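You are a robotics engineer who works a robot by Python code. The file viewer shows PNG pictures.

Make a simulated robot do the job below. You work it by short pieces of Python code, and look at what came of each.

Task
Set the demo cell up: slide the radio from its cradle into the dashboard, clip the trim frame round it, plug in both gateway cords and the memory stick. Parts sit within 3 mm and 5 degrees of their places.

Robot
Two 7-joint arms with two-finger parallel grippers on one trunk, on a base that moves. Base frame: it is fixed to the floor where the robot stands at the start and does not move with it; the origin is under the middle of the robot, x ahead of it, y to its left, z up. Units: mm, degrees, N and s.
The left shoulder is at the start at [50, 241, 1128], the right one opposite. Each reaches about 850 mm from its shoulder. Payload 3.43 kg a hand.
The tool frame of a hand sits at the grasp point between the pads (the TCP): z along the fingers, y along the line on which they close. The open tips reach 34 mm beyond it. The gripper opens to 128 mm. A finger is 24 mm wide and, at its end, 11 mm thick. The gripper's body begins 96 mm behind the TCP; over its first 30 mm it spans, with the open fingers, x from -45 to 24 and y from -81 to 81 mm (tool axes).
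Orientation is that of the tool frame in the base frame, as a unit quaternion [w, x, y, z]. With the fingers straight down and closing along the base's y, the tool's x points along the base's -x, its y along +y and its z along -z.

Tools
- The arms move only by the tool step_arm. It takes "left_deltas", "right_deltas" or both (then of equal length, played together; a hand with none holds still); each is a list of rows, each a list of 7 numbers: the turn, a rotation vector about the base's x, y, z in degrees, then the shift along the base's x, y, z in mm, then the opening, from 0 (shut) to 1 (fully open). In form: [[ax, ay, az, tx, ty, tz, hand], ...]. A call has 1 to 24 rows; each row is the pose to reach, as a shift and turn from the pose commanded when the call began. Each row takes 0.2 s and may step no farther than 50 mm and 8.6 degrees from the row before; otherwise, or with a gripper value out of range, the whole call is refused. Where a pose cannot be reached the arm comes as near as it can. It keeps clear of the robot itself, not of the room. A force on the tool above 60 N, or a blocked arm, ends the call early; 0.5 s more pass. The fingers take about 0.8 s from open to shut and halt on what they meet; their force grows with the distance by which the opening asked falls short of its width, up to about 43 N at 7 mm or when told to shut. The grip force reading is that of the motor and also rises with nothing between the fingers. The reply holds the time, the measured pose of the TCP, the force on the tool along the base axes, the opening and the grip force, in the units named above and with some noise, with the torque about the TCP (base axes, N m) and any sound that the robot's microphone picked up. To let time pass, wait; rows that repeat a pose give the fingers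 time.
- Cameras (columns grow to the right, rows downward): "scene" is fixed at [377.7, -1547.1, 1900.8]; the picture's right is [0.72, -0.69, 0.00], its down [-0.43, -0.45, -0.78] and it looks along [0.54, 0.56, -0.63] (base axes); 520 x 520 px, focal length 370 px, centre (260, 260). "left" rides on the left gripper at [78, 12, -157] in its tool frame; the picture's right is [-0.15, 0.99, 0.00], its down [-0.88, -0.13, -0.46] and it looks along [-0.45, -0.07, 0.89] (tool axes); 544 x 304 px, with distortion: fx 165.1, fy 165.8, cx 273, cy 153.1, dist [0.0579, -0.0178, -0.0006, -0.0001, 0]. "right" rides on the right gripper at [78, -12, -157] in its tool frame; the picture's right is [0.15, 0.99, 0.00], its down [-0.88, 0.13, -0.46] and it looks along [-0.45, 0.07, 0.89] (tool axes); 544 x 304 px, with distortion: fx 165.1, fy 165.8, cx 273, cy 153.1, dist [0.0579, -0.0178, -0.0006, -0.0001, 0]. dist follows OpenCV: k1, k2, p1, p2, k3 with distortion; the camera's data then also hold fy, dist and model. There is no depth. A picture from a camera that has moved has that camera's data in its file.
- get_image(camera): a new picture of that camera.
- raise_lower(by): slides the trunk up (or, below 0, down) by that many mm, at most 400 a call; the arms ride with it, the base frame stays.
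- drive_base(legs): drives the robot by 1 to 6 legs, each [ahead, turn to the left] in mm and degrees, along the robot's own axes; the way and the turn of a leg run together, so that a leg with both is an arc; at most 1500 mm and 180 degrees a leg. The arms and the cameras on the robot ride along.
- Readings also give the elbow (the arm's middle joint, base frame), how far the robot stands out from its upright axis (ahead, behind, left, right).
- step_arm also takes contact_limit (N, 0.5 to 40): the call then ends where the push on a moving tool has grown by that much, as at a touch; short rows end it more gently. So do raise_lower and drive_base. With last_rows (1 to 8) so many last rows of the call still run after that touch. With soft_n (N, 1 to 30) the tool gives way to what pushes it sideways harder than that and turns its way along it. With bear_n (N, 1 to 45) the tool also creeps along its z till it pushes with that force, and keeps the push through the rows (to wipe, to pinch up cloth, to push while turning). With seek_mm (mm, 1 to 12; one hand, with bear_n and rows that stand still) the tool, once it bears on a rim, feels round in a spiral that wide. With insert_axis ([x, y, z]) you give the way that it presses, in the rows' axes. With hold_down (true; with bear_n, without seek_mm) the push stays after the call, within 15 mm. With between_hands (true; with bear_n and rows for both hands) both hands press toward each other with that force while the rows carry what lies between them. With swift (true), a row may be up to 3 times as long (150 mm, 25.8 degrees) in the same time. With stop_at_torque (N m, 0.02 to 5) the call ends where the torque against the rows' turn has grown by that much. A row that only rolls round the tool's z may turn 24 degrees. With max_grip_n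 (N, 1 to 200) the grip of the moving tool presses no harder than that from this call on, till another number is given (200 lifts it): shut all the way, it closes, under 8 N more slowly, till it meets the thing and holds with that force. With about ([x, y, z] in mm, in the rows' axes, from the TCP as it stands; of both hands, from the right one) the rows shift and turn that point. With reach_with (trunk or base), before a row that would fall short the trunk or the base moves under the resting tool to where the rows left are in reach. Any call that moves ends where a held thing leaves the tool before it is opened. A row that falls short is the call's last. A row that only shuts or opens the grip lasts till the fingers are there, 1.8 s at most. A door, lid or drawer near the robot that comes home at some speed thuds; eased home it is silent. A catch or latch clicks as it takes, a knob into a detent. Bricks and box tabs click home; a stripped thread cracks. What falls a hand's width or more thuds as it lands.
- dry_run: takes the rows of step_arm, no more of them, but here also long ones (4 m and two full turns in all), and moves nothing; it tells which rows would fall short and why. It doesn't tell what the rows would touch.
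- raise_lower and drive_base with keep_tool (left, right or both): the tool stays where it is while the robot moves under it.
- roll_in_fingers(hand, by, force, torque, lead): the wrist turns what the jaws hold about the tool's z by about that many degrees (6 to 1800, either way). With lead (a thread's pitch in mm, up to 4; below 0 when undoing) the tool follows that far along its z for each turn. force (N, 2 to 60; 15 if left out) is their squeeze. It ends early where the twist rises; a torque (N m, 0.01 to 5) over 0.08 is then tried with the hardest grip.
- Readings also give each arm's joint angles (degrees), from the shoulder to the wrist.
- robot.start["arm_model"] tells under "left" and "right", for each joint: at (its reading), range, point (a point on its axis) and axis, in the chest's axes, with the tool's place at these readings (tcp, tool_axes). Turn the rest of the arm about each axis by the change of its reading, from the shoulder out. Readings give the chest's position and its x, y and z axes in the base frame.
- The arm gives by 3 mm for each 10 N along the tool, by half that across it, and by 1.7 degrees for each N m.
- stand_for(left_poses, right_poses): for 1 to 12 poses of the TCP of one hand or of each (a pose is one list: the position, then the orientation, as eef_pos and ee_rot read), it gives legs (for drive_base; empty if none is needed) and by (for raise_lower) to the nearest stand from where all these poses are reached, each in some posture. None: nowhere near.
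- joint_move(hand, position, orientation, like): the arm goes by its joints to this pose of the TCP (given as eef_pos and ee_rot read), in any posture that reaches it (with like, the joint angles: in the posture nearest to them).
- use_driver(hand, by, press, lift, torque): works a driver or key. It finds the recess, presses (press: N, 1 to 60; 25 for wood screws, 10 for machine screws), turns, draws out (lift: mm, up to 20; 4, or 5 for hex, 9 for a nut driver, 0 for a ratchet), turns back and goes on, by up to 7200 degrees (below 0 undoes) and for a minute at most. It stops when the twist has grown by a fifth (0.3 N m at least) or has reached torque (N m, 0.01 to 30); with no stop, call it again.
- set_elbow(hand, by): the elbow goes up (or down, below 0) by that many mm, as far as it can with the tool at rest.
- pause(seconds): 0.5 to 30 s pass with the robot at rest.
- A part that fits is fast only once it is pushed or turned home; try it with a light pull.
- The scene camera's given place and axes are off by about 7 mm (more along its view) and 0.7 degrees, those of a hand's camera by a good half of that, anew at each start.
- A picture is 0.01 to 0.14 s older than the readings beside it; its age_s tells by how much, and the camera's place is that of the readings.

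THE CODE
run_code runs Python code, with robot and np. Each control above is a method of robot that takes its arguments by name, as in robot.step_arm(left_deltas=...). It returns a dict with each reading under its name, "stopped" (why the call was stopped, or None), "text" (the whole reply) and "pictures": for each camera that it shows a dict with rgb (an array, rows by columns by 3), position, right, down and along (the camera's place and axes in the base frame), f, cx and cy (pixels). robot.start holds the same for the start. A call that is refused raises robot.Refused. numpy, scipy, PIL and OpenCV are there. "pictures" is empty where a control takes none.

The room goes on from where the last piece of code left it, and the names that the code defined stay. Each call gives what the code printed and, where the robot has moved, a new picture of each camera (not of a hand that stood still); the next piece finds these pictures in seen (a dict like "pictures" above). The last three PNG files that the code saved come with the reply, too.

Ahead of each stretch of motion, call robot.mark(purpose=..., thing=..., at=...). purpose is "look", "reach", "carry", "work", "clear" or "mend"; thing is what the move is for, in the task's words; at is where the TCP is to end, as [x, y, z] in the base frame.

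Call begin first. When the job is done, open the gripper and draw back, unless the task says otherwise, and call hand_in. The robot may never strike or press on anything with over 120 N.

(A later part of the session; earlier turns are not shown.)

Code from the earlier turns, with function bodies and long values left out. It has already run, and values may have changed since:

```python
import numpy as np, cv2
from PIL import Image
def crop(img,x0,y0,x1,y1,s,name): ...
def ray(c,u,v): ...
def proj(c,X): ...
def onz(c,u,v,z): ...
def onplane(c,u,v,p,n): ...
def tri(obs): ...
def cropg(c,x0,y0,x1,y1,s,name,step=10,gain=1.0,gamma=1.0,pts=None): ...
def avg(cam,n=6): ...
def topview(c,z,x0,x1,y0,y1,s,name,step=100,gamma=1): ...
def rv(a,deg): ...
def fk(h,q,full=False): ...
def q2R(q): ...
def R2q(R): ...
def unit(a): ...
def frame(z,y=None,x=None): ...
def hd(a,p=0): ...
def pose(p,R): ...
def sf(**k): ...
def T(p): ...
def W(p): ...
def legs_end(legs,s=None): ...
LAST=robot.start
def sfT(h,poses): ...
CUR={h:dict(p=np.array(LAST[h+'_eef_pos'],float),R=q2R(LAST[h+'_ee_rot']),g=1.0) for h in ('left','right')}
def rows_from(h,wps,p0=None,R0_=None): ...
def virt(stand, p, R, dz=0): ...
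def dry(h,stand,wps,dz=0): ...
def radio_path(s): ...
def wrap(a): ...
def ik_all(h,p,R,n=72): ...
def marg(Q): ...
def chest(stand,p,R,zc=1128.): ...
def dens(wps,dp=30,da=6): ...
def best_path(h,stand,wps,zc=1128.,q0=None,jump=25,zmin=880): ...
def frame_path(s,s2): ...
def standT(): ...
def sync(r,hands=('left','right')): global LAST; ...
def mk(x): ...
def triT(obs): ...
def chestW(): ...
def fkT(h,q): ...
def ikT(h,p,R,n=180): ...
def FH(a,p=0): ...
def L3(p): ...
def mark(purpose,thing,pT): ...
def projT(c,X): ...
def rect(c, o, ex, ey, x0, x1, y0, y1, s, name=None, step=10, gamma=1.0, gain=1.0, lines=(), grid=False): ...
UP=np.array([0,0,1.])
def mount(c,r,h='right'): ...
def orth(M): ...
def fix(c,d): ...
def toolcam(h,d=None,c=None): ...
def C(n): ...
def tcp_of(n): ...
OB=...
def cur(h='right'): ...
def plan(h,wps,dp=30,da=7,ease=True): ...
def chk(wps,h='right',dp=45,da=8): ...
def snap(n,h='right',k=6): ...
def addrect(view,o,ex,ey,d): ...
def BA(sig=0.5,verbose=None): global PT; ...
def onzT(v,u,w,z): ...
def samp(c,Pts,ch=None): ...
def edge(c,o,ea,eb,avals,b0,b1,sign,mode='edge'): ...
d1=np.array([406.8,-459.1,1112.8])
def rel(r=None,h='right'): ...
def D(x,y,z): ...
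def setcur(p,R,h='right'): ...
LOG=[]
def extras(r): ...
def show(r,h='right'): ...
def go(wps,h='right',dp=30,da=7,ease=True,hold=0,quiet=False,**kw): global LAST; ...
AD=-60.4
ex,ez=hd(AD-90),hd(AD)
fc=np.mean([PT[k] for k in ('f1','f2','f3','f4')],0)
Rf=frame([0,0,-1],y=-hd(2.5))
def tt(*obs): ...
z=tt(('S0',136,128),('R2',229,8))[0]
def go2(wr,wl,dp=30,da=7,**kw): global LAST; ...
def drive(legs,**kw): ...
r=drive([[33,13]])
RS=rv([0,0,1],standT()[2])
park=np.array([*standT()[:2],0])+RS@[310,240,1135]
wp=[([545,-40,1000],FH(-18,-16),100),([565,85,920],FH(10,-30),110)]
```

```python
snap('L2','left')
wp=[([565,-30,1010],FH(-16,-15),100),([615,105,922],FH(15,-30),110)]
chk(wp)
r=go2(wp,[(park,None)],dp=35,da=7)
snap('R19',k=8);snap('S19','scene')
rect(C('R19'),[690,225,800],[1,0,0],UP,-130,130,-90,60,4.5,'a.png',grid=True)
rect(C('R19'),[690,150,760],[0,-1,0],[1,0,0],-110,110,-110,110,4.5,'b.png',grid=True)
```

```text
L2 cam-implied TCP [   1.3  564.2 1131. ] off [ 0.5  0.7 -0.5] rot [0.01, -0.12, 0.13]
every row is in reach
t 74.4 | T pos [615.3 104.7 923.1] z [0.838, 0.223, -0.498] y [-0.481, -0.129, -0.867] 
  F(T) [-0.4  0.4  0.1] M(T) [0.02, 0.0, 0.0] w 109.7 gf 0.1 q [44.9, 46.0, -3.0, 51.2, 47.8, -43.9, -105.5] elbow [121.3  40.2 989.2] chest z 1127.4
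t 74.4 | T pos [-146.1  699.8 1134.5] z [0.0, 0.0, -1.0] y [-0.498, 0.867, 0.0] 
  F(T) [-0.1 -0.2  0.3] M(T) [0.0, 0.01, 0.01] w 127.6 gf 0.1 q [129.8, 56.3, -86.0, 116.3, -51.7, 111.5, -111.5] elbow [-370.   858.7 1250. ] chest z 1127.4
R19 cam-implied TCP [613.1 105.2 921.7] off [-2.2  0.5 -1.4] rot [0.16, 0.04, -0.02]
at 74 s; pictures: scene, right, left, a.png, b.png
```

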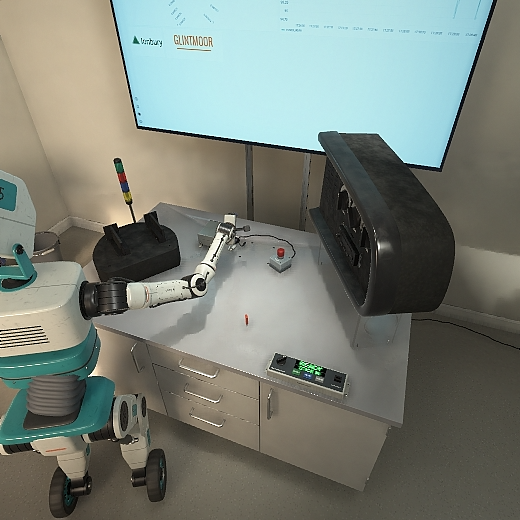

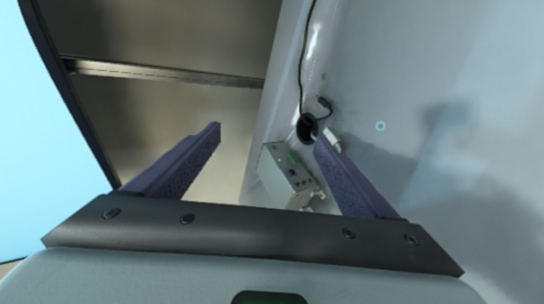

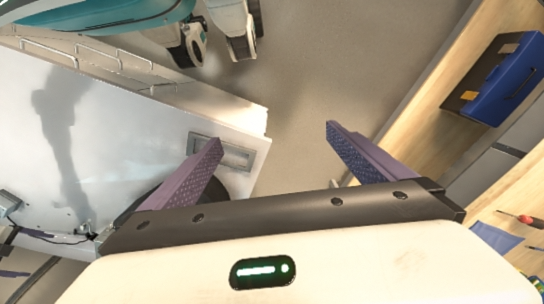

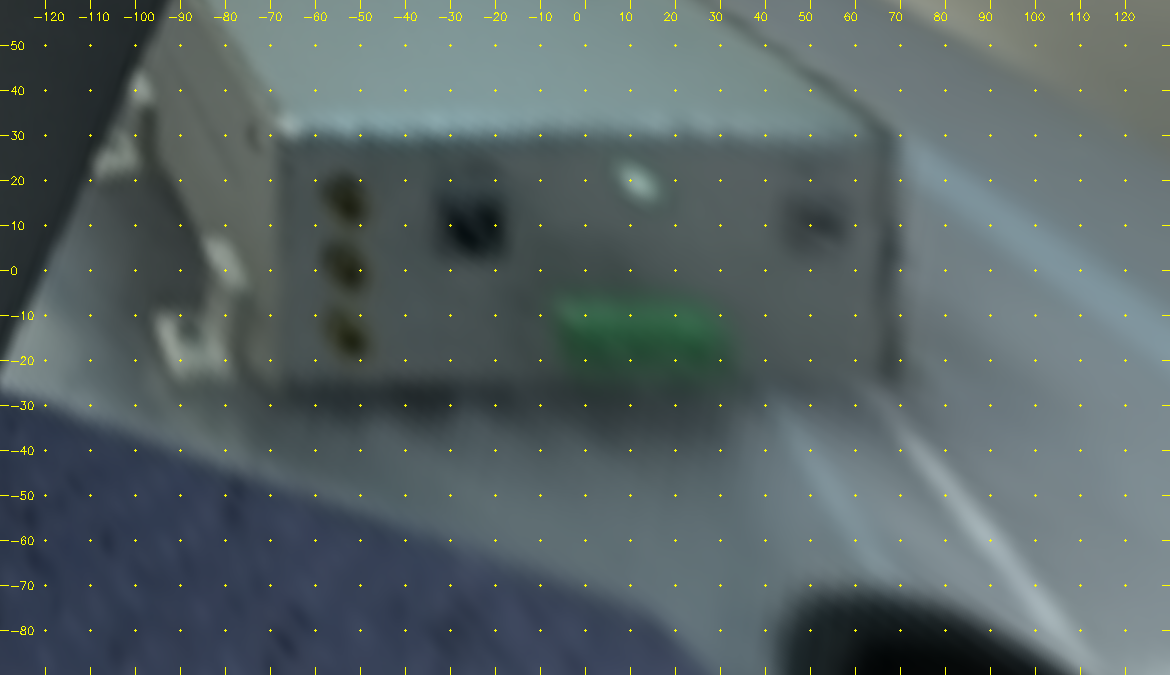

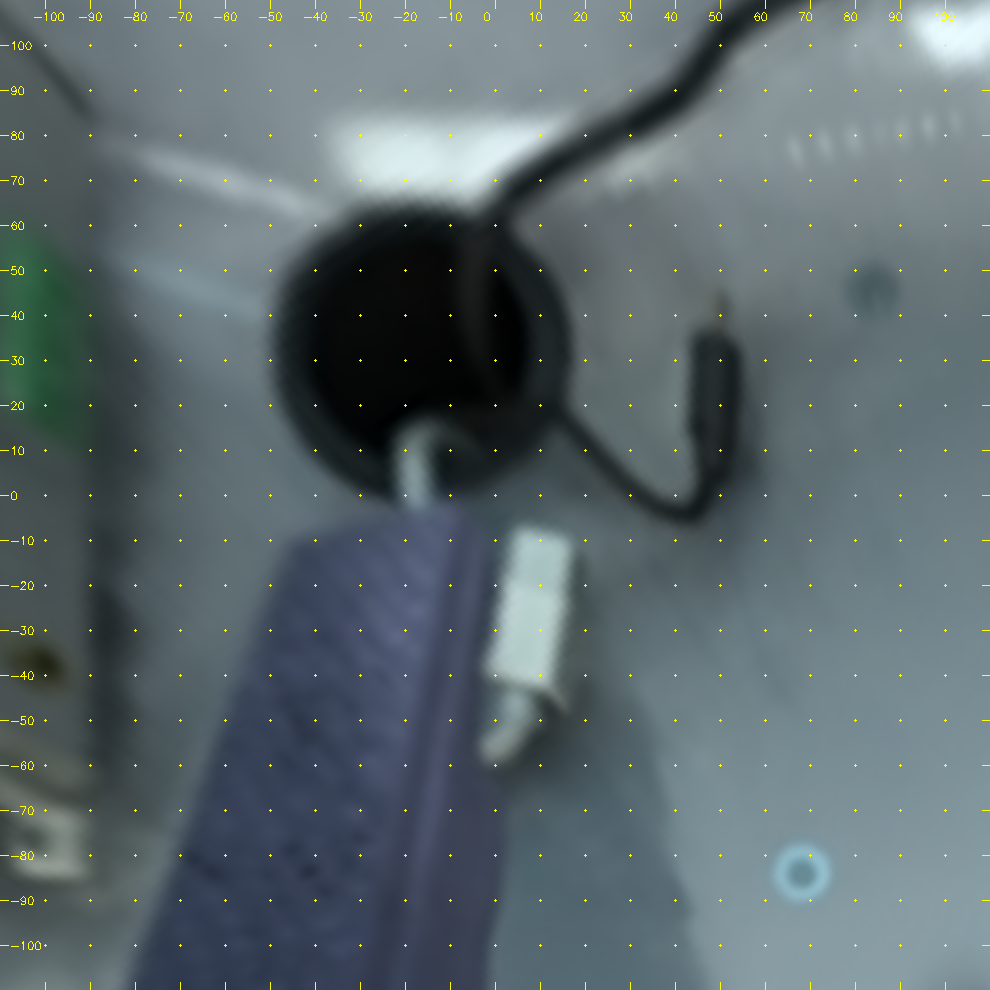

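```python
wp=[([450,220,990],FH(10,-52),110),([240,430,970],FH(5,-80)),([97,585,875],Rf,112)]
chk(wp+[([95,599,790],Rf)])
r=go(wp,dp=38,da=7,hold=1)
snap('R20',k=8)
fx,fy=hd(2.5-90),hd(2.5)
rect(C('R20'),fc,fx,fy,-140,140,-80,100,4.5,'a.png',grid=True)
```

```text
every row is in reach
t 79.5 | T pos [ 97.1 585.4 873.4] z [0.002, -0.003, -1.0] y [-0.999, -0.045, -0.002] 
  F(T) [ 1.2  0.5 -0.7] M(T) [-0.03, -0.01, -0.02] w 111.8 gf 0.0 q [78.8, 6.8, -78.5, 81.2, 77.1, -98.2, 9.5] elbow [ 140.4  290.8 1075.3] chest z 1127.6
R20 cam-implied TCP [ 96.8 586.5 872.7] off [-0.2  1.1 -0.7] rot [0.1, -0.1, -0.13]
at 79 s; pictures: scene, right, a.png
```

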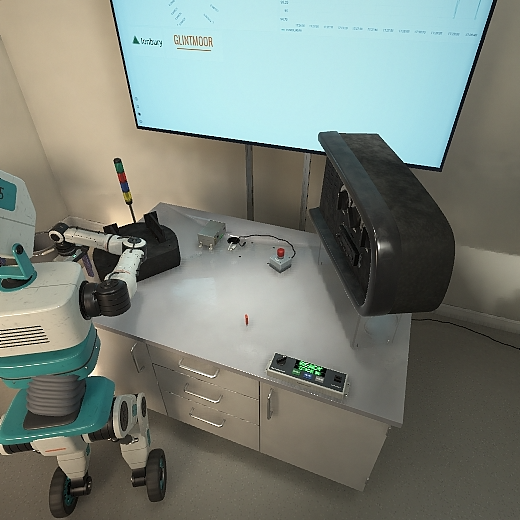

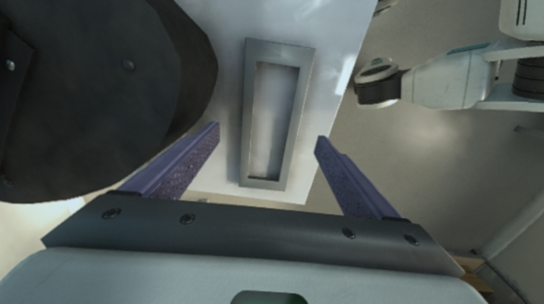

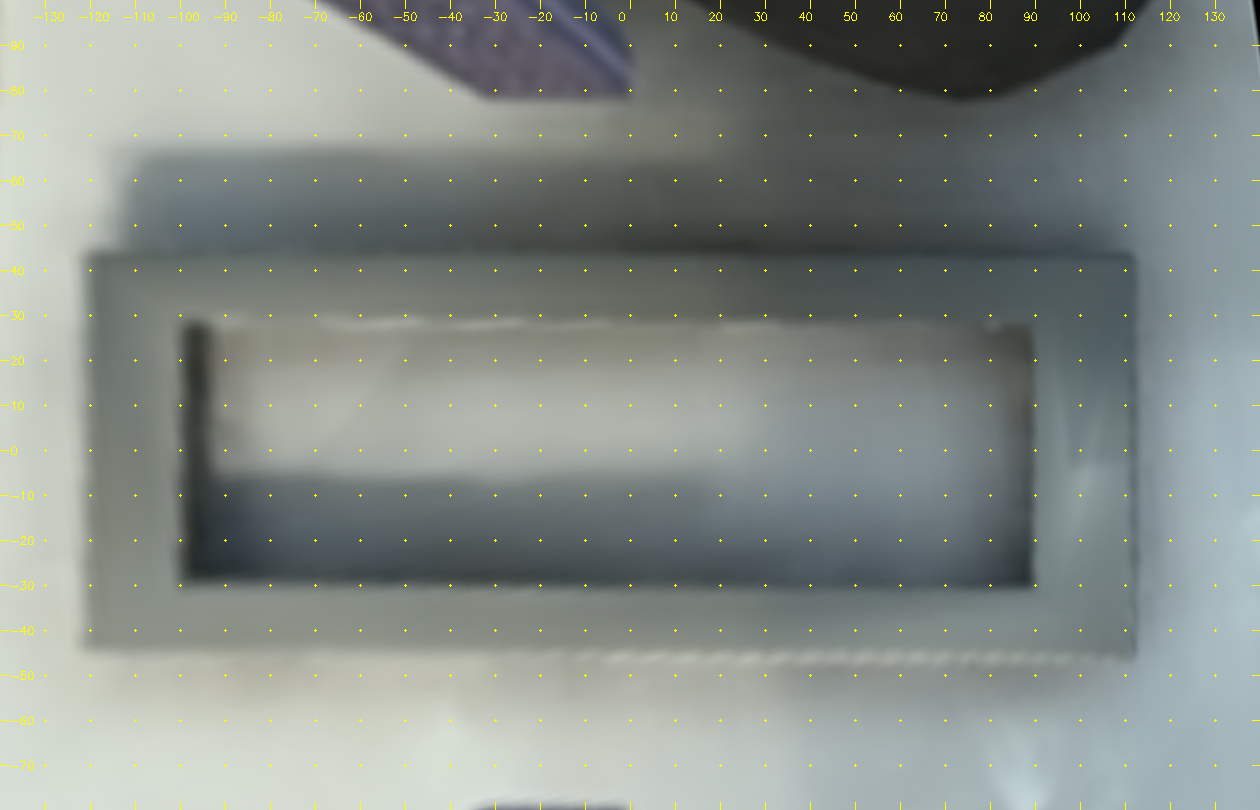

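```python
addrect('R20',fc,fx,fy,dict(f1=(-121.5,-44.3),f2=(-121.5,44),f3=(112.3,43.5),f4=(112.3,-45.7)))
OB['corner']+=[('R20',304.3,204.7)];OB['ps1']+=[('R20',129,66.3)]
OB['ps2']=[o for o in OB['ps2'] if o[0]!='R2']
addrect('R19',[690,150,760],[0,-1,0],[1,0,0],dict(dot1=(68.3,-84),dot2=(84,45.5),grom=(-16,32)))
OB['dot1']+=[('S0',239.5,255.9)];OB['dot2']+=[('S0',251.8,242)];OB['grom']+=[('S0',233,240)]
addrect('R18',D(0,0,0),ex,UP,dict(TEMP=(-1,62.3),AIR=(115.8,61.8),FAN=(-119,63)));OB['FAN']+=[('S0',343.2,211.7)]
addrect('R14',d1,hd(-150),UP,dict(TEMP=(-.7,61.3),FAN=(-117.3,61)))
BA(verbose=('corner','f1','f2','f3','f4','ps1','dot1','dot2','grom','TEMP','AIR','FAN','pedc','stick'))
fc=np.mean([PT[k] for k in ('f1','f2','f3','f4')],0);print(fc)
ims=[rect(C(v),fc,fx,fy,-150,150,-70,80,2.2,grid=True,step=20) for v in ('S0','L0','R1','R20')]
Image.fromarray(np.vstack([np.hstack(ims[:2]),np.hstack(ims[2:])])).save('b.png')
snap('L3','left');cropg(C('L3'),175,110,285,200,9,'a.png',step=5)
```

```text
scene [3.12, -5.58, -9.17, -0.17, -0.12, 0.08] [4.0, 4.19, 4.05, 0.17, 0.15, 0.09]
left [-0.48, 4.05, 2.91, 0.46, 0.25, 0.12] [0.51, 0.68, 1.1, 0.12, 0.11, 0.12]
right [4.87, 1.49, 12.45, -0.0, 0.21, 1.0] [0.33, 0.58, 1.02, 0.1, 0.08, 0.09]
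finger [-0.4  0.2 -0.6] res [ 0.  -0.  -0.  -0.3 -0.3 -0.4 -0.4  0.2 -0.1 -0.   0.2  0.  -0.1  0.2
 -0.  -0.1  0.  -0.1 -0.1  0.   0.2  0.4  0.5  0.2] KP [array([ 0.1, -0.2]), array([-0.3, -0.3])]
corner [ -4.8 752.3 757.9] [('S0', [-0.7, -0.2]), ('R0', [0.2, 0.7]), ('L0', [-0.7, -0.5]), ('R1', [-0.0, 0.1]), ('L1', [0.4, -0.1]), ('R20', [-0.3, -0.6])]
f1 [ 46.3 714.6 769.2] [('S0', [-0.3, -0.3]), ('R0', [0.2, 0.3]), ('L0', [0.2, 0.2]), ('R1', [0.6, 0.0]), ('L1', [0.2, -0.3]), ('R20', [-0.0, -1.0])]
f2 [132.6 718.2 771.1] [('S0', [-0.2, -0.4]), ('R0', [0.3, -0.3]), ('L0', [-0.0, 0.2]), ('R1', [-0.1, 0.6]), ('R20', [0.3, -0.3])]
f3 [144.  488.8 767.4] [('S0', [0.3, -0.4]), ('R0', [-0.6, -0.3]), ('L0', [-0.4, -0.2]), ('L1', [0.7, -0.5]), ('R20', [-0.3, 0.0])]
f4 [ 54.5 484.8 768.1] [('S0', [0.4, 0.7]), ('R0', [-0.2, 0.3]), ('R1', [0.1, 0.3]), ('L1', [0.2, 0.2]), ('R20', [0.1, 0.0])]
pedc [438.9 326.5 753.3] [('S0', [-0.1, 1.0]), ('R1', [0.2, 0.1]), ('L1', [-0.2, 0.6])]
stick [ 199.7 -124.7  813.4] [('S0', [-0.0, 0.0]), ('R1', [-0.0, 0.0])]
ps1 [218.2 536.  863.9] [('S0', [-0.3, 0.6]), ('L1', [-0.0, -0.1]), ('R20', [-0.1, 0.0])]
AIR [ 305.6 -516.7 1174.1] [('S0', [0.1, -0.3]), ('R6', [-0.2, 0.4]), ('R18', [0.2, -0.2])]
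TEMP [ 407.6 -459.5 1174.3] [('S0', [-0.0, -0.1]), ('R6', [-0.3, 0.6]), ('R18', [0.3, -0.2]), ('R14', [-0.0, -0.1])]
dot1 [606.7  81.8 757. ] [('R19', [0.0, -0.1]), ('S0', [-0.4, -0.1])]
dot2 [738.6  66.3 755.9] [('R19', [-0.0, -0.0]), ('S0', [-0.1, 0.0])]
grom [729.5 171.4 750.1] [('R19', [0.1, -0.1]), ('S0', [-0.2, -0.2])]
FAN [ 511.5 -401.5 1174.7] [('R18', [0.4, -0.1]), ('S0', [-0.0, -0.1]), ('R14', [-0.3, 0.1])]
[ 94.3 601.6 768.9]
L3 cam-implied TCP [-145.   699.8 1133.5] off [ 1.1  0.  -1. ] rot [0.06, -0.15, 0.1]
at 79 s; pictures: b.png, a.png
```

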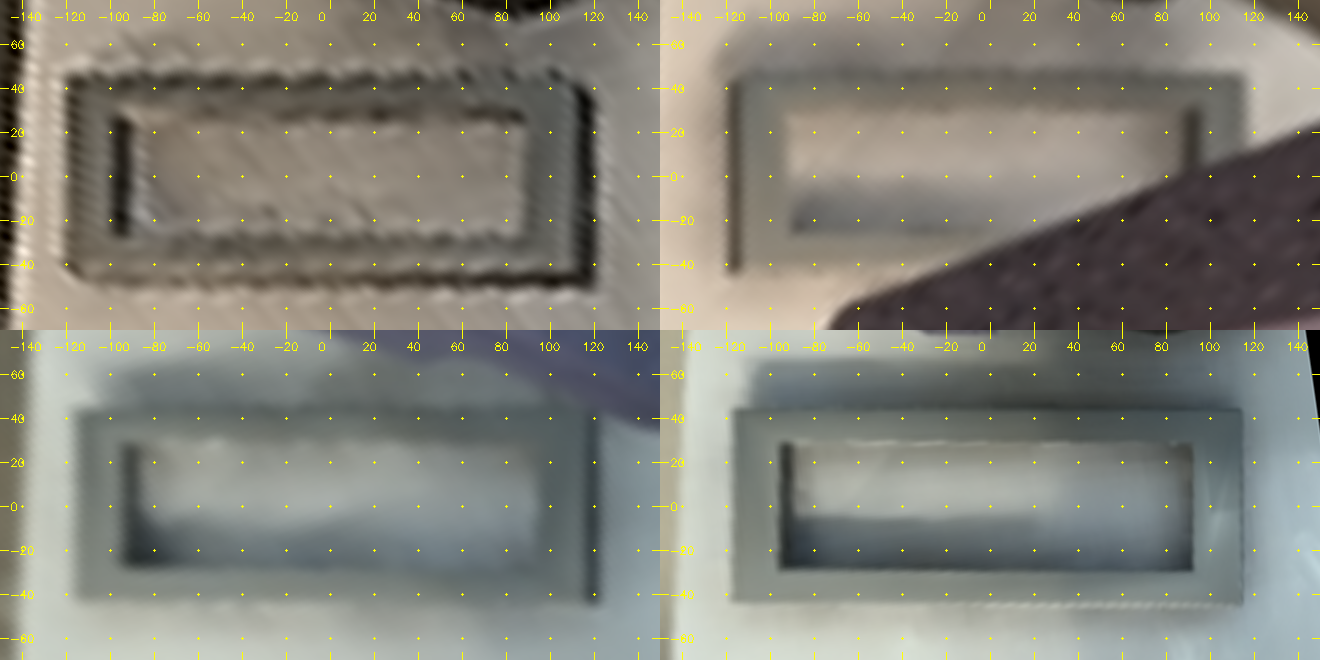

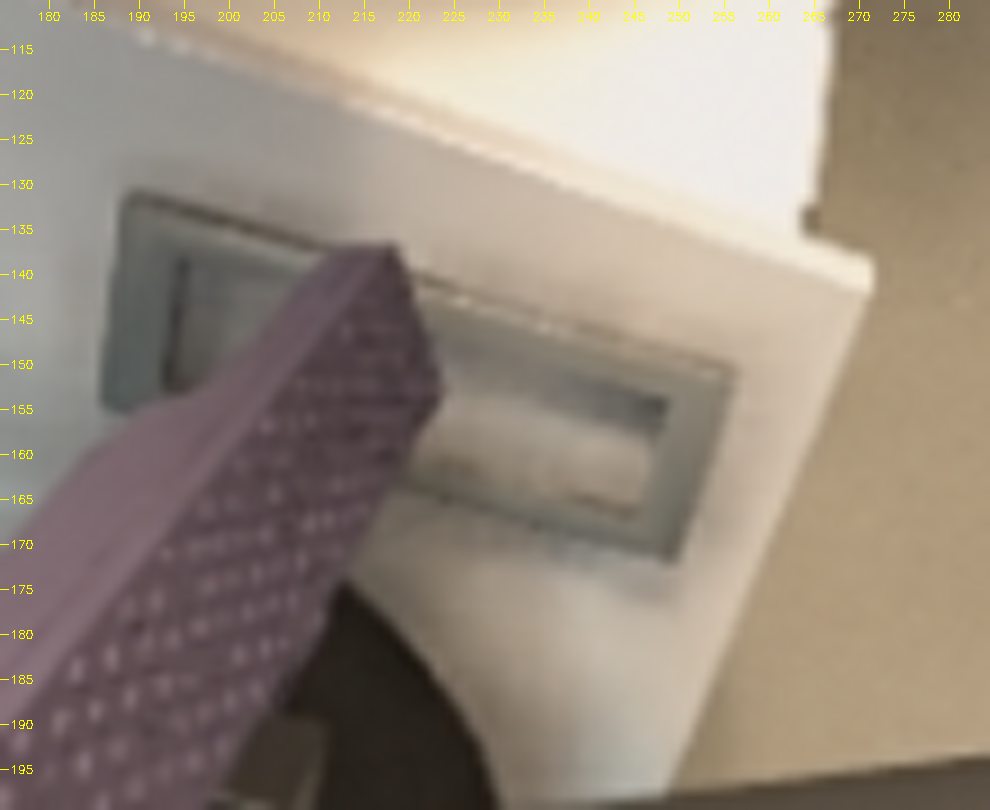

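```python
fc=fc-1.0*fx;fc[2]=770;AF=2.3;fx,fy=hd(AF-90),hd(AF);Rf=frame([0,0,-1],y=-fy)
r=go([([fc[0],fc[1]-.5,814],Rf,106)],dp=16,hold=1)
snap('R21',k=8)
a=rect(C('R20'),fc,fx,fy,-140,140,-60,60,4.2,grid=True);b=rect(C('R21'),fc,fx,fy,-140,140,-60,60,4.2,grid=True)
Image.fromarray(np.vstack([a,b])).save('a.png')
for v in ('R20','R21'):
    c=C(v);print(v)
    print(' top',edge(c,fc,fx,fy,np.arange(40,85,2.),38,50,-1));print(' inner bottom',edge(c,fc,fx,fy,np.arange(20,80,2.),-35,-23,-1))
    print(' inner right',edge(c,fc,fy,fx,np.arange(-25,20,2.),87,99,1));print(' inner left',edge(c,fc,fy,fx,np.arange(-20,20,2.),-101,-90,-1))
```

```text
t 80.9 | T pos [ 93.2 601.4 812.9] z [0.002, -0.006, -1.0] y [-0.999, -0.045, -0.001] 
  F(T) [-0.5  1.3  0.3] M(T) [-0.01, 0.02, -0.01] w 106.0 gf 0.1 q [73.8, 3.4, -81.9, 74.7, 72.4, -92.5, 6.9] elbow [ 124.6  304.5 1043.7] chest z 1127.8
R21 cam-implied TCP [ 94.1 602.  814.3] off [0.9 0.7 1.4] rot [0.19, 0.08, 0.05]
R20
 top slope deg -0.01 at0 43.2 mean 43.2 rms 0.18
 inner bottom slope deg -0.06 at0 -29.7 mean -29.8 rms 0.13
 inner right slope deg 0.06 at0 93.5 mean 93.5 rms 0.10
 inner left slope deg 0.06 at0 -93.9 mean -93.9 rms 0.23
R21
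 top slope deg 0.34 at0 43.1 mean 43.4 rms 0.07
 inner bottom slope deg -0.30 at0 -29.5 mean -29.8 rms 0.09
 inner right slope deg -0.37 at0 94.2 mean 94.2 rms 0.13
 inner left slope deg 0.29 at0 -94.3 mean -94.3 rms 0.18
at 81 s; pictures: scene, right, a.png
```

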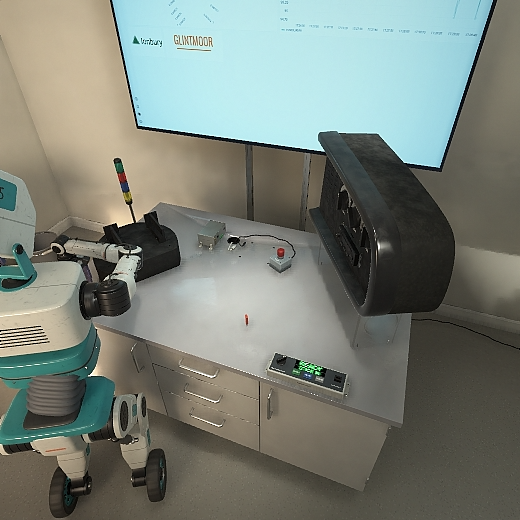

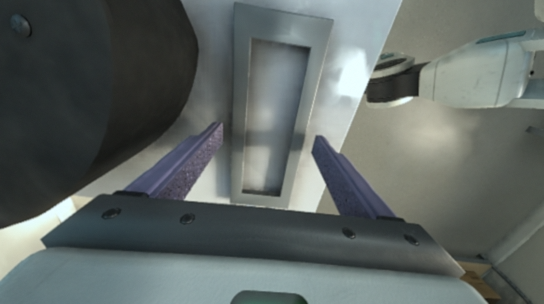

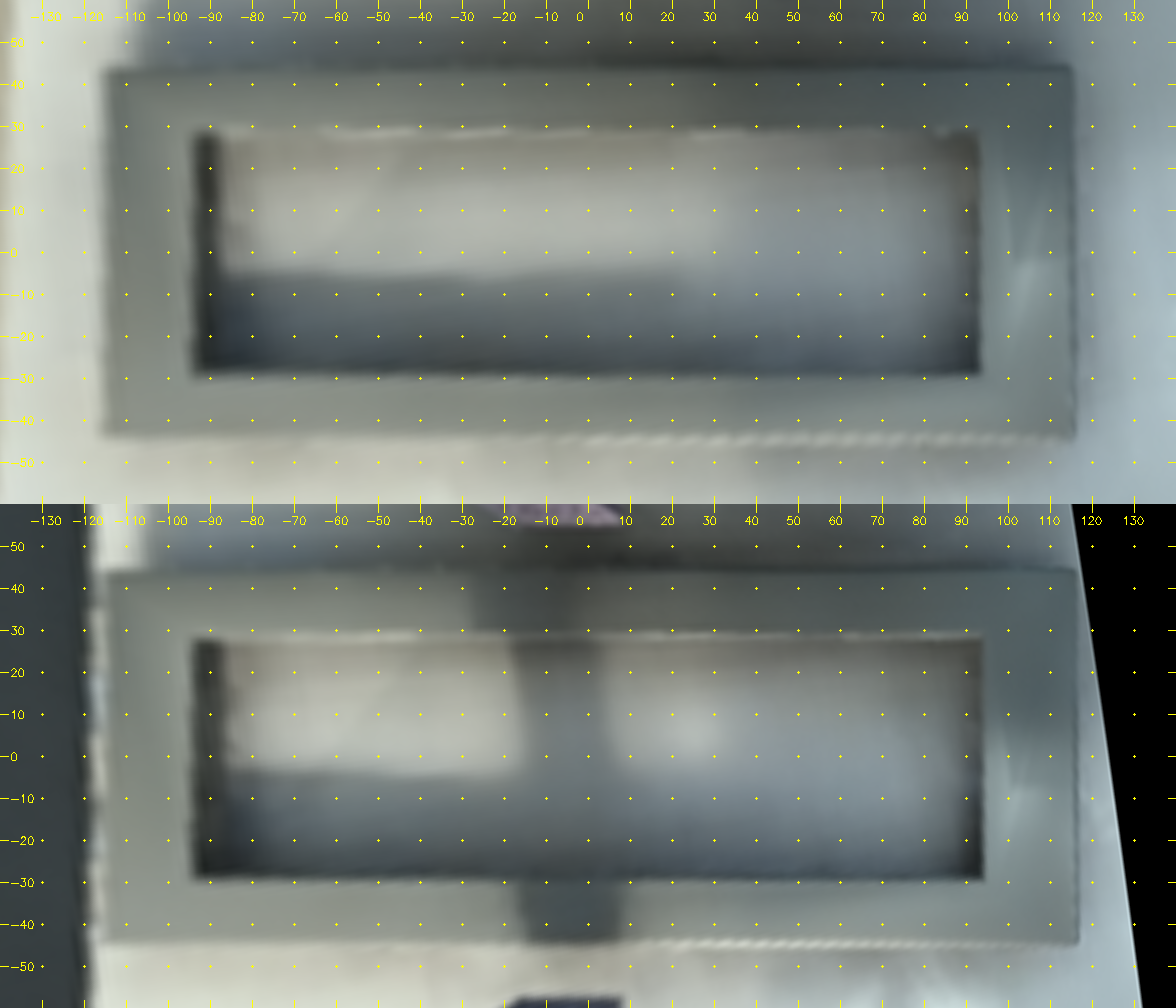

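```python
r=go([([fc[0],fc[1]-.5,782],Rf,106)],dp=2.5,ease=False,contact_limit=4)
snap('R22',k=6)
p,R=tcp_of('R22');print(cur()[0])
rect(C('R22'),fc,fx,fy,-140,140,-70,70,4.2,'a.png',grid=True)
c=C('R22')
print(' top',edge(c,fc,fx,fy,np.arange(40,85,2.),38,50,-1));print(' inner bottom',edge(c,fc,fx,fy,np.arange(20,80,2.),-35,-23,-1))
print(' inner right',edge(c,fc,fy,fx,np.arange(-25,20,2.),87,99,1))
```

```text
STOP stopped in row 10 (right hand): the force on the tool changed by as much as was asked; the commanded pose now lies on the row's line, as far along as the tool got
t 83.4 | T pos [ 94.7 603.1 794.3] z [0.002, -0.003, -1.0] y [-0.999, -0.045, -0.002] 
  F(T) [0.2 1.1 1.4] M(T) [0.03, 0.01, 0.01] w 106.0 gf 0.2 q [72.6, 3.1, -84.0, 73.3, 71.9, -89.8, 6.5] elbow [ 120.7  306.1 1036.9] chest z 1129.7
R22 cam-implied TCP [ 93.1 602.2 794.4] off [-1.6 -0.9  0.1] rot [0.06, 0.07, 0.02]
[ 94.3 602.1 794.3]
 top slope deg 0.60 at0 42.5 mean 43.1 rms 0.09
 inner bottom slope deg 0.02 at0 -30.6 mean -30.6 rms 0.07
 inner right slope deg -0.60 at0 94.5 mean 94.5 rms 0.12
at 83 s; pictures: scene, right, a.png
```

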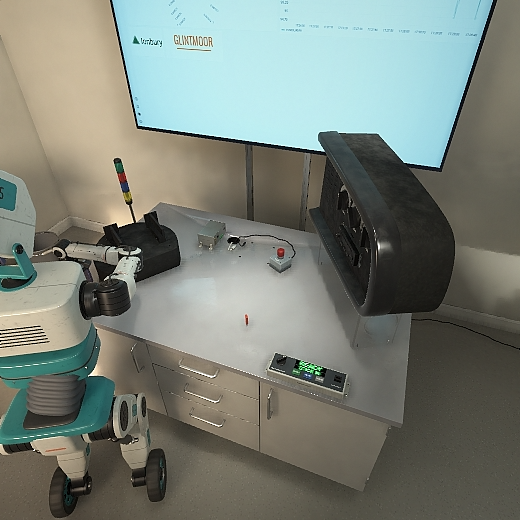

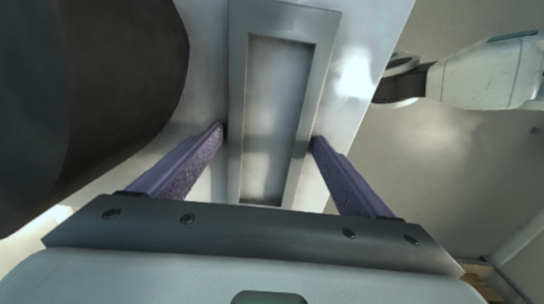

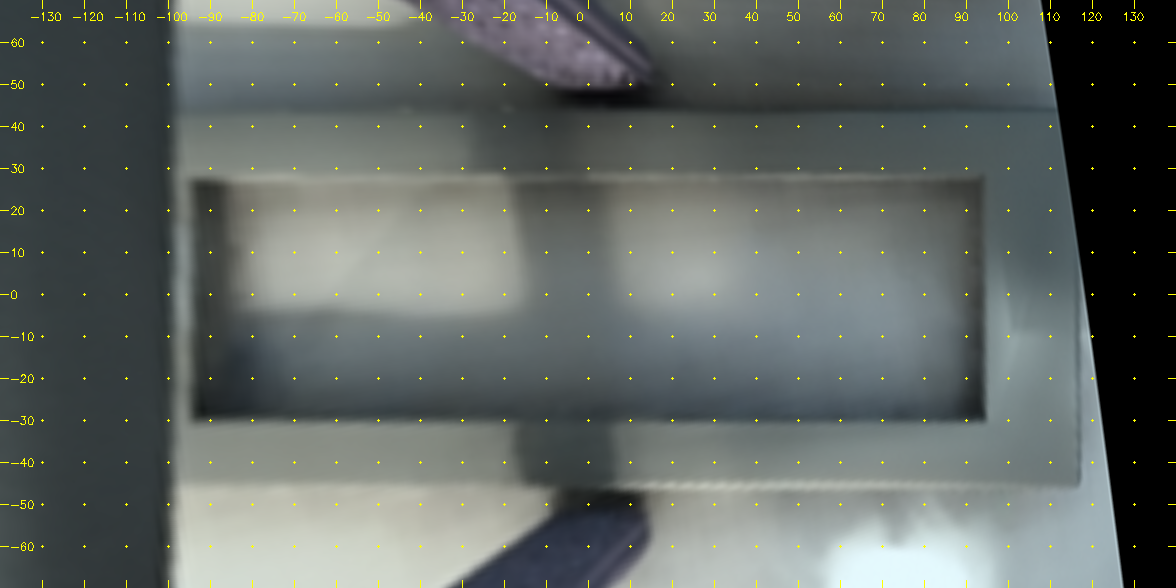

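```python
r=go([([fc[0],fc[1]-.5,798.5],Rf,0)],hold=2,max_grip_n=28)
if 80<r['right_width']<95:
    mark('carry','trim frame',D(-9.5,-8,-36))
    r=go([([fc[0],fc[1]-5,850],Rf),([fc[0],fc[1]-25,925],Rf)],dp=25,hold=1)
    snap('R23',k=8);snap('L4','left');snap('S23','scene')
    p,R=tcp_of('R23')
    rect(C('R23'),p+24*R[:,2],R[:,0],-R[:,1],-140,140,-70,70,4.2,'a.png',grid=True)
    uv=projT(C('L4'),p+24*R[:,2]).astype(int);cropg(C('L4'),uv[0]-70,uv[1]-55,uv[0]+70,uv[1]+45,7,'b.png')
```

```text
t 84.5 | T pos [ 94.8 602.  797.1] z [-0.001, -0.003, -1.0] y [-0.999, -0.045, 0.001] 
  F(T) [ 0. -0. -0.] M(T) [0.0, -0.04, 0.02] w 88.7 gf 24.2 q [72.9, 3.2, -83.8, 73.6, 72.2, -90.2, 6.6] elbow [ 120.6  303.5 1041.5] chest z 1129.8
t 87.0 | T pos [ 93.7 578.1 925.2] z [0.001, -0.004, -1.0] y [-0.999, -0.045, -0.0] 
  F(T) [0. 1. 0.] M(T) [-0.0, 0.01, -0.01] w 88.8 gf 24.9 q [84.7, 7.7, -77.2, 83.2, 83.2, -101.5, 11.3] elbow [ 145.5  286.9 1104.6] chest z 1129.2
R23 cam-implied TCP [ 92.7 578.1 924.2] off [-1.  0. -1.] rot [0.22, 0.03, 0.03]
L4 cam-implied TCP [-144.3  699.8 1132.5] off [ 1.4  1.9 -1.7] rot [0.03, -0.08, -0.07]
at 87 s; pictures: scene, right, a.png, b.png
```

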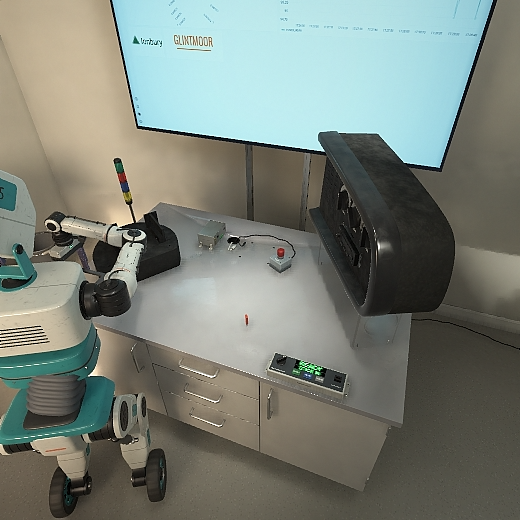

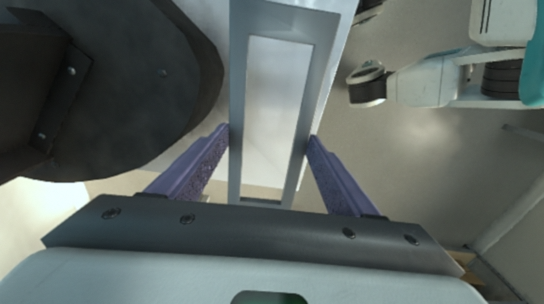

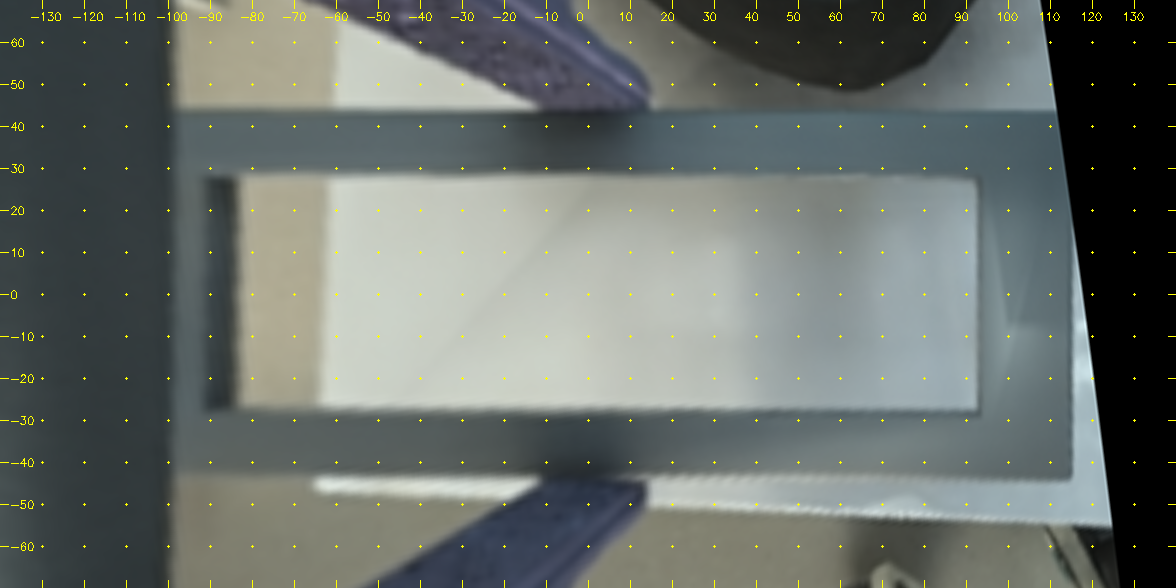

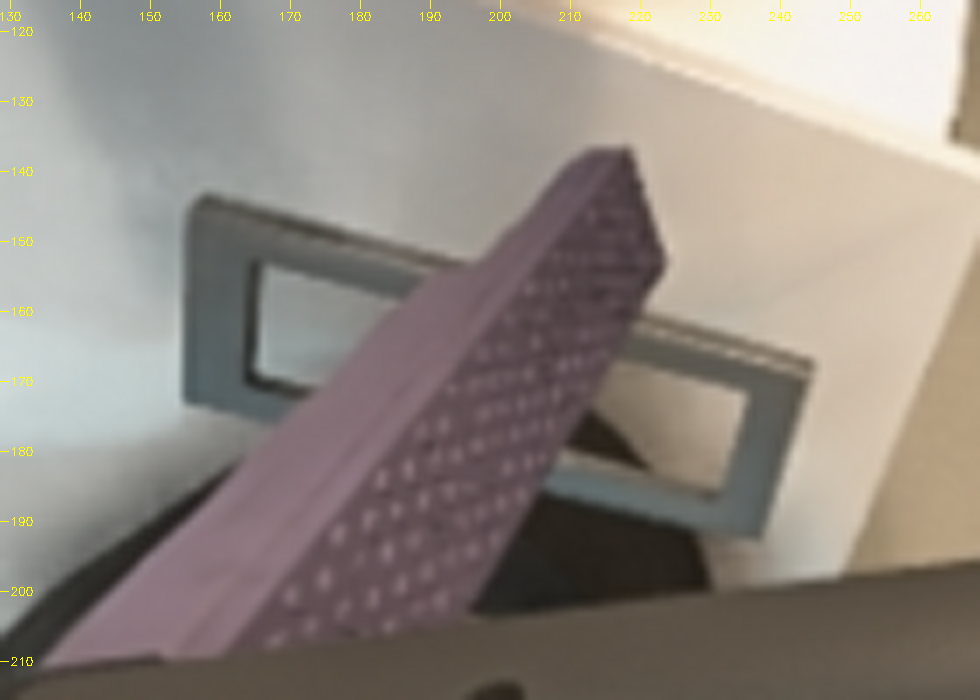

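```python
AD=-60.6;ex,ez=hd(AD-90),hd(AD)
wp=[([240,430,985],FH(5,-78)),([400,200,1025],FH(-3,-45)),([430,-100,1080],FH(-32,-15)),(D(-10,-8,-160),FH(AD)),(D(-10,-8,-78),FH(AD))]
chk(wp+[(D(-10,-8,-30),FH(AD))])
r=go(wp,dp=38,da=7,hold=1);rel()
snap('R24',k=8);snap('S24','scene')
p,R=tcp_of('R24')
a=rect(C('R24'),p+24*R[:,2],R[:,0],-R[:,1],-140,140,-60,60,4.2,grid=True,gamma=.6)
b=rect(C('R24'),D(0,0,-16),ex,UP,-140,140,-60,70,4.2,grid=True,gamma=.6)
Image.fromarray(np.vstack([a,b])).save('a.png')
cropg(C('S24'),300,205,375,295,11,'b.png',gamma=.6)
```

```text
every row is in reach
t 94.1 | T pos [ 375.1 -384.5 1107.8] z [0.492, -0.87, -0.001] y [-0.003, -0.0, -1.0] 
  F(T) [-0.5  0.3  0.6] M(T) [0.02, -0.01, 0.02] w 88.8 gf 25.1 q [82.9, 105.2, -89.9, 72.3, 0.2, -57.3, 6.7] elbow [ -33.1 -143.4 1137.9] chest z 1129.2
  rel(x,up,in) [ -9.   -5.  -80.6] yaw,pitch,roll [0.09, -0.07, 0.14] F [ 0.3  0.6 -0.5] M [-0.01, 0.02, 0.02]
R24 cam-implied TCP [ 375.4 -385.1 1106.8] off [ 0.3 -0.6 -1. ] rot [-0.05, -0.06, -0.06]
at 94 s; pictures: scene, right, a.png, b.png
```

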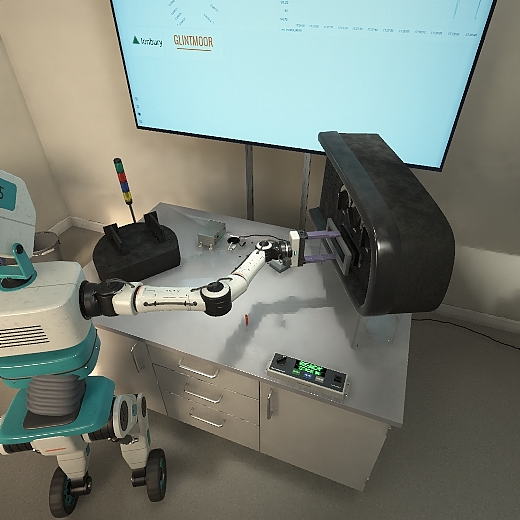

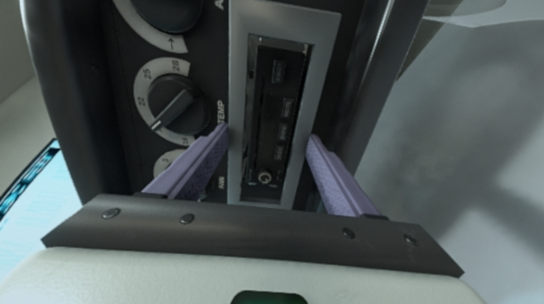

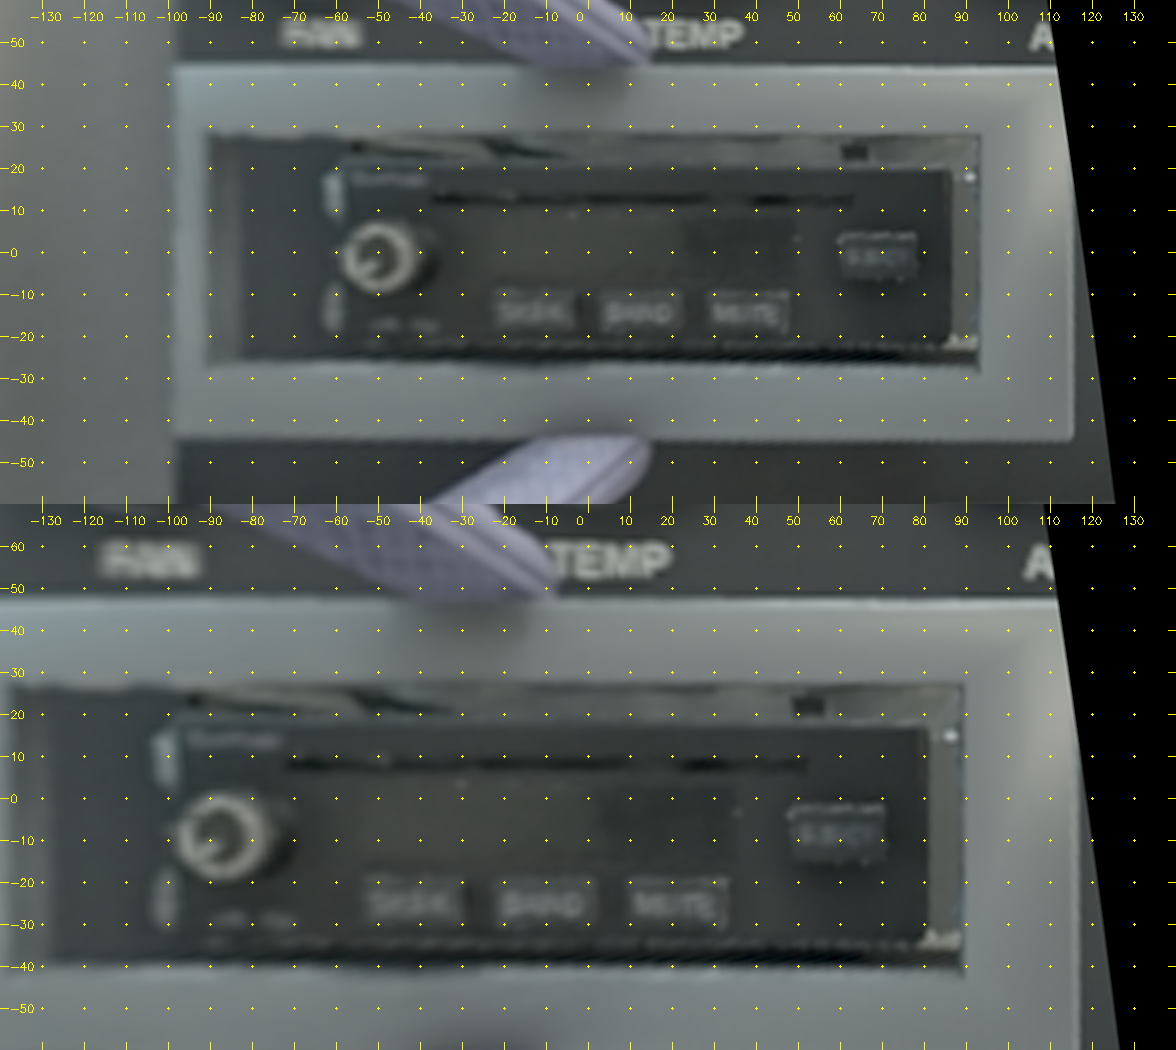

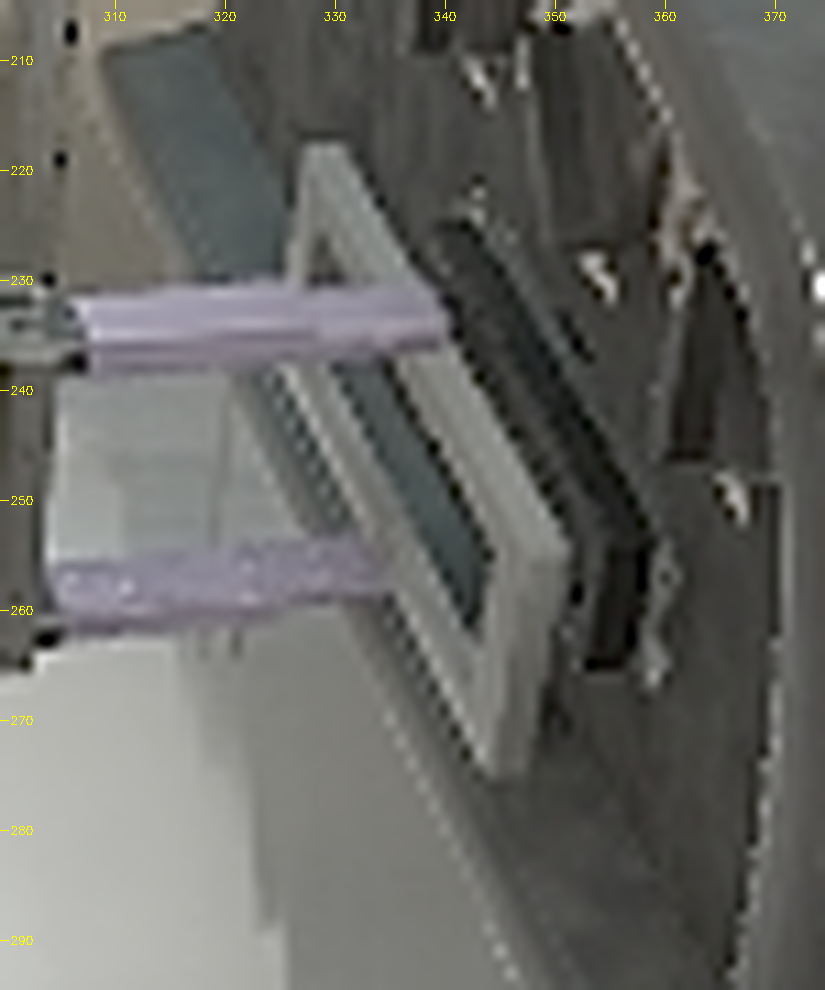

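```python
def relc(n):
    p,R=tcp_of(n);print('  cam rel',(p-d1)@np.stack([ex,UP,ez],1))
mark('work','trim frame',D(-9.5,-8.5,-38))
r=go([(D(-10.2,-10.3,-58),None)],dp=8,hold=1,quiet=True);rel()
snap('R25',k=6);relc('R25')
rect(C('R25'),D(0,0,-16),ex,UP,-140,140,-60,70,4.5,'a.png',grid=True,gamma=.6)
```

```text
rel(x,up,in) [-11.4  -9.2 -58.7] yaw,pitch,roll [0.09, -0.07, 0.14] F [-0.5 -0.7  0. ] M [0.03, -0.06, 0.01]
R25 cam-implied TCP [ 386.6 -403.  1103.2] off [-1.3 -0.6 -0.4] rot [-0.0, -0.02, -0.06]
  cam rel [ -9.9  -9.6 -58.8]
at 95 s; pictures: scene, right, a.png
```

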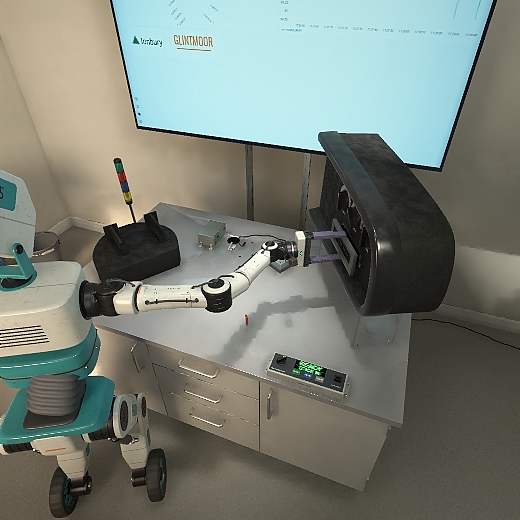

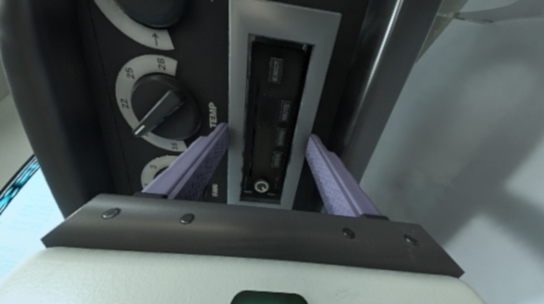

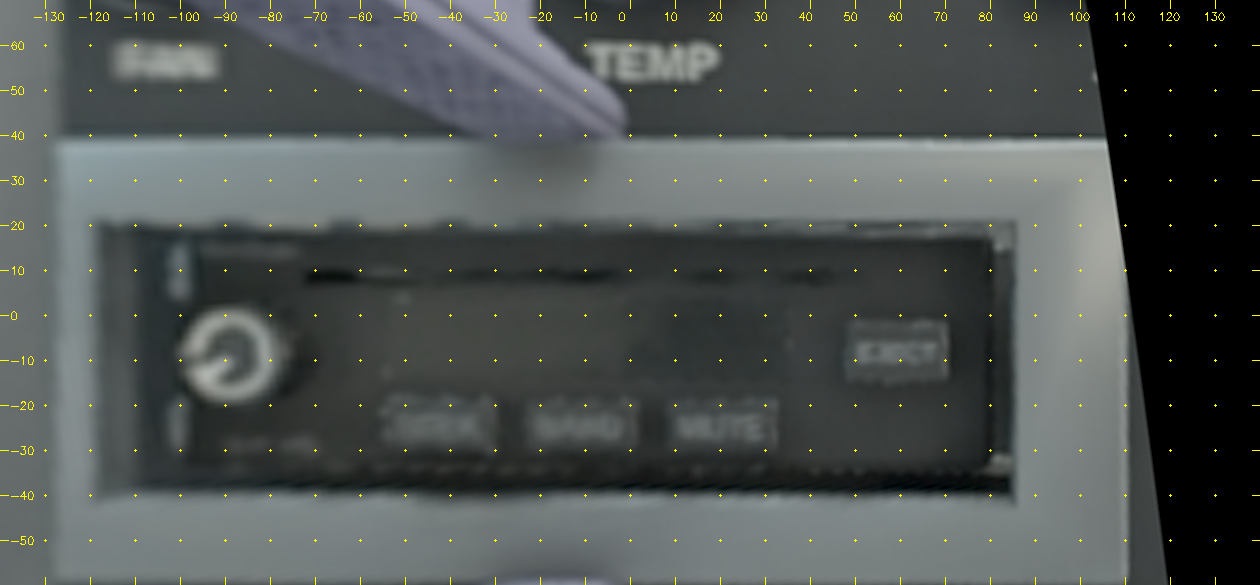

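```python
r=go([(D(-10.2,-9.2,-53),None),(D(-10.2,-9.2,-30),None)],dp=2.5,ease=False,contact_limit=10,quiet=True);rel()
snap('R26',k=6);relc('R26');snap('S26','scene')
rect(C('R26'),D(0,0,-16),ex,UP,-140,140,-65,70,4.5,'a.png',grid=True,gamma=.6)
cropg(C('S26'),300,205,375,295,11,'b.png',gamma=.6)
```

```text
STOP stopped in row 7 (right hand): the force on the tool changed by as much as was asked; the commanded pose now lies on the row's line, as far along as the tool got
  rel(x,up,in) [-13.1  -9.3 -50.3] yaw,pitch,roll [-0.35, 0.33, 0.08] F [ 1.  -1.3 -4.6] M [0.11, -0.08, 0.04]
R26 cam-implied TCP [ 392.  -410.2 1103.5] off [-1.5 -1.4  0. ] rot [0.06, -0.02, 0.12]
  cam rel [-11.1  -9.3 -49.8]
at 97 s; pictures: scene, right, a.png, b.png
```

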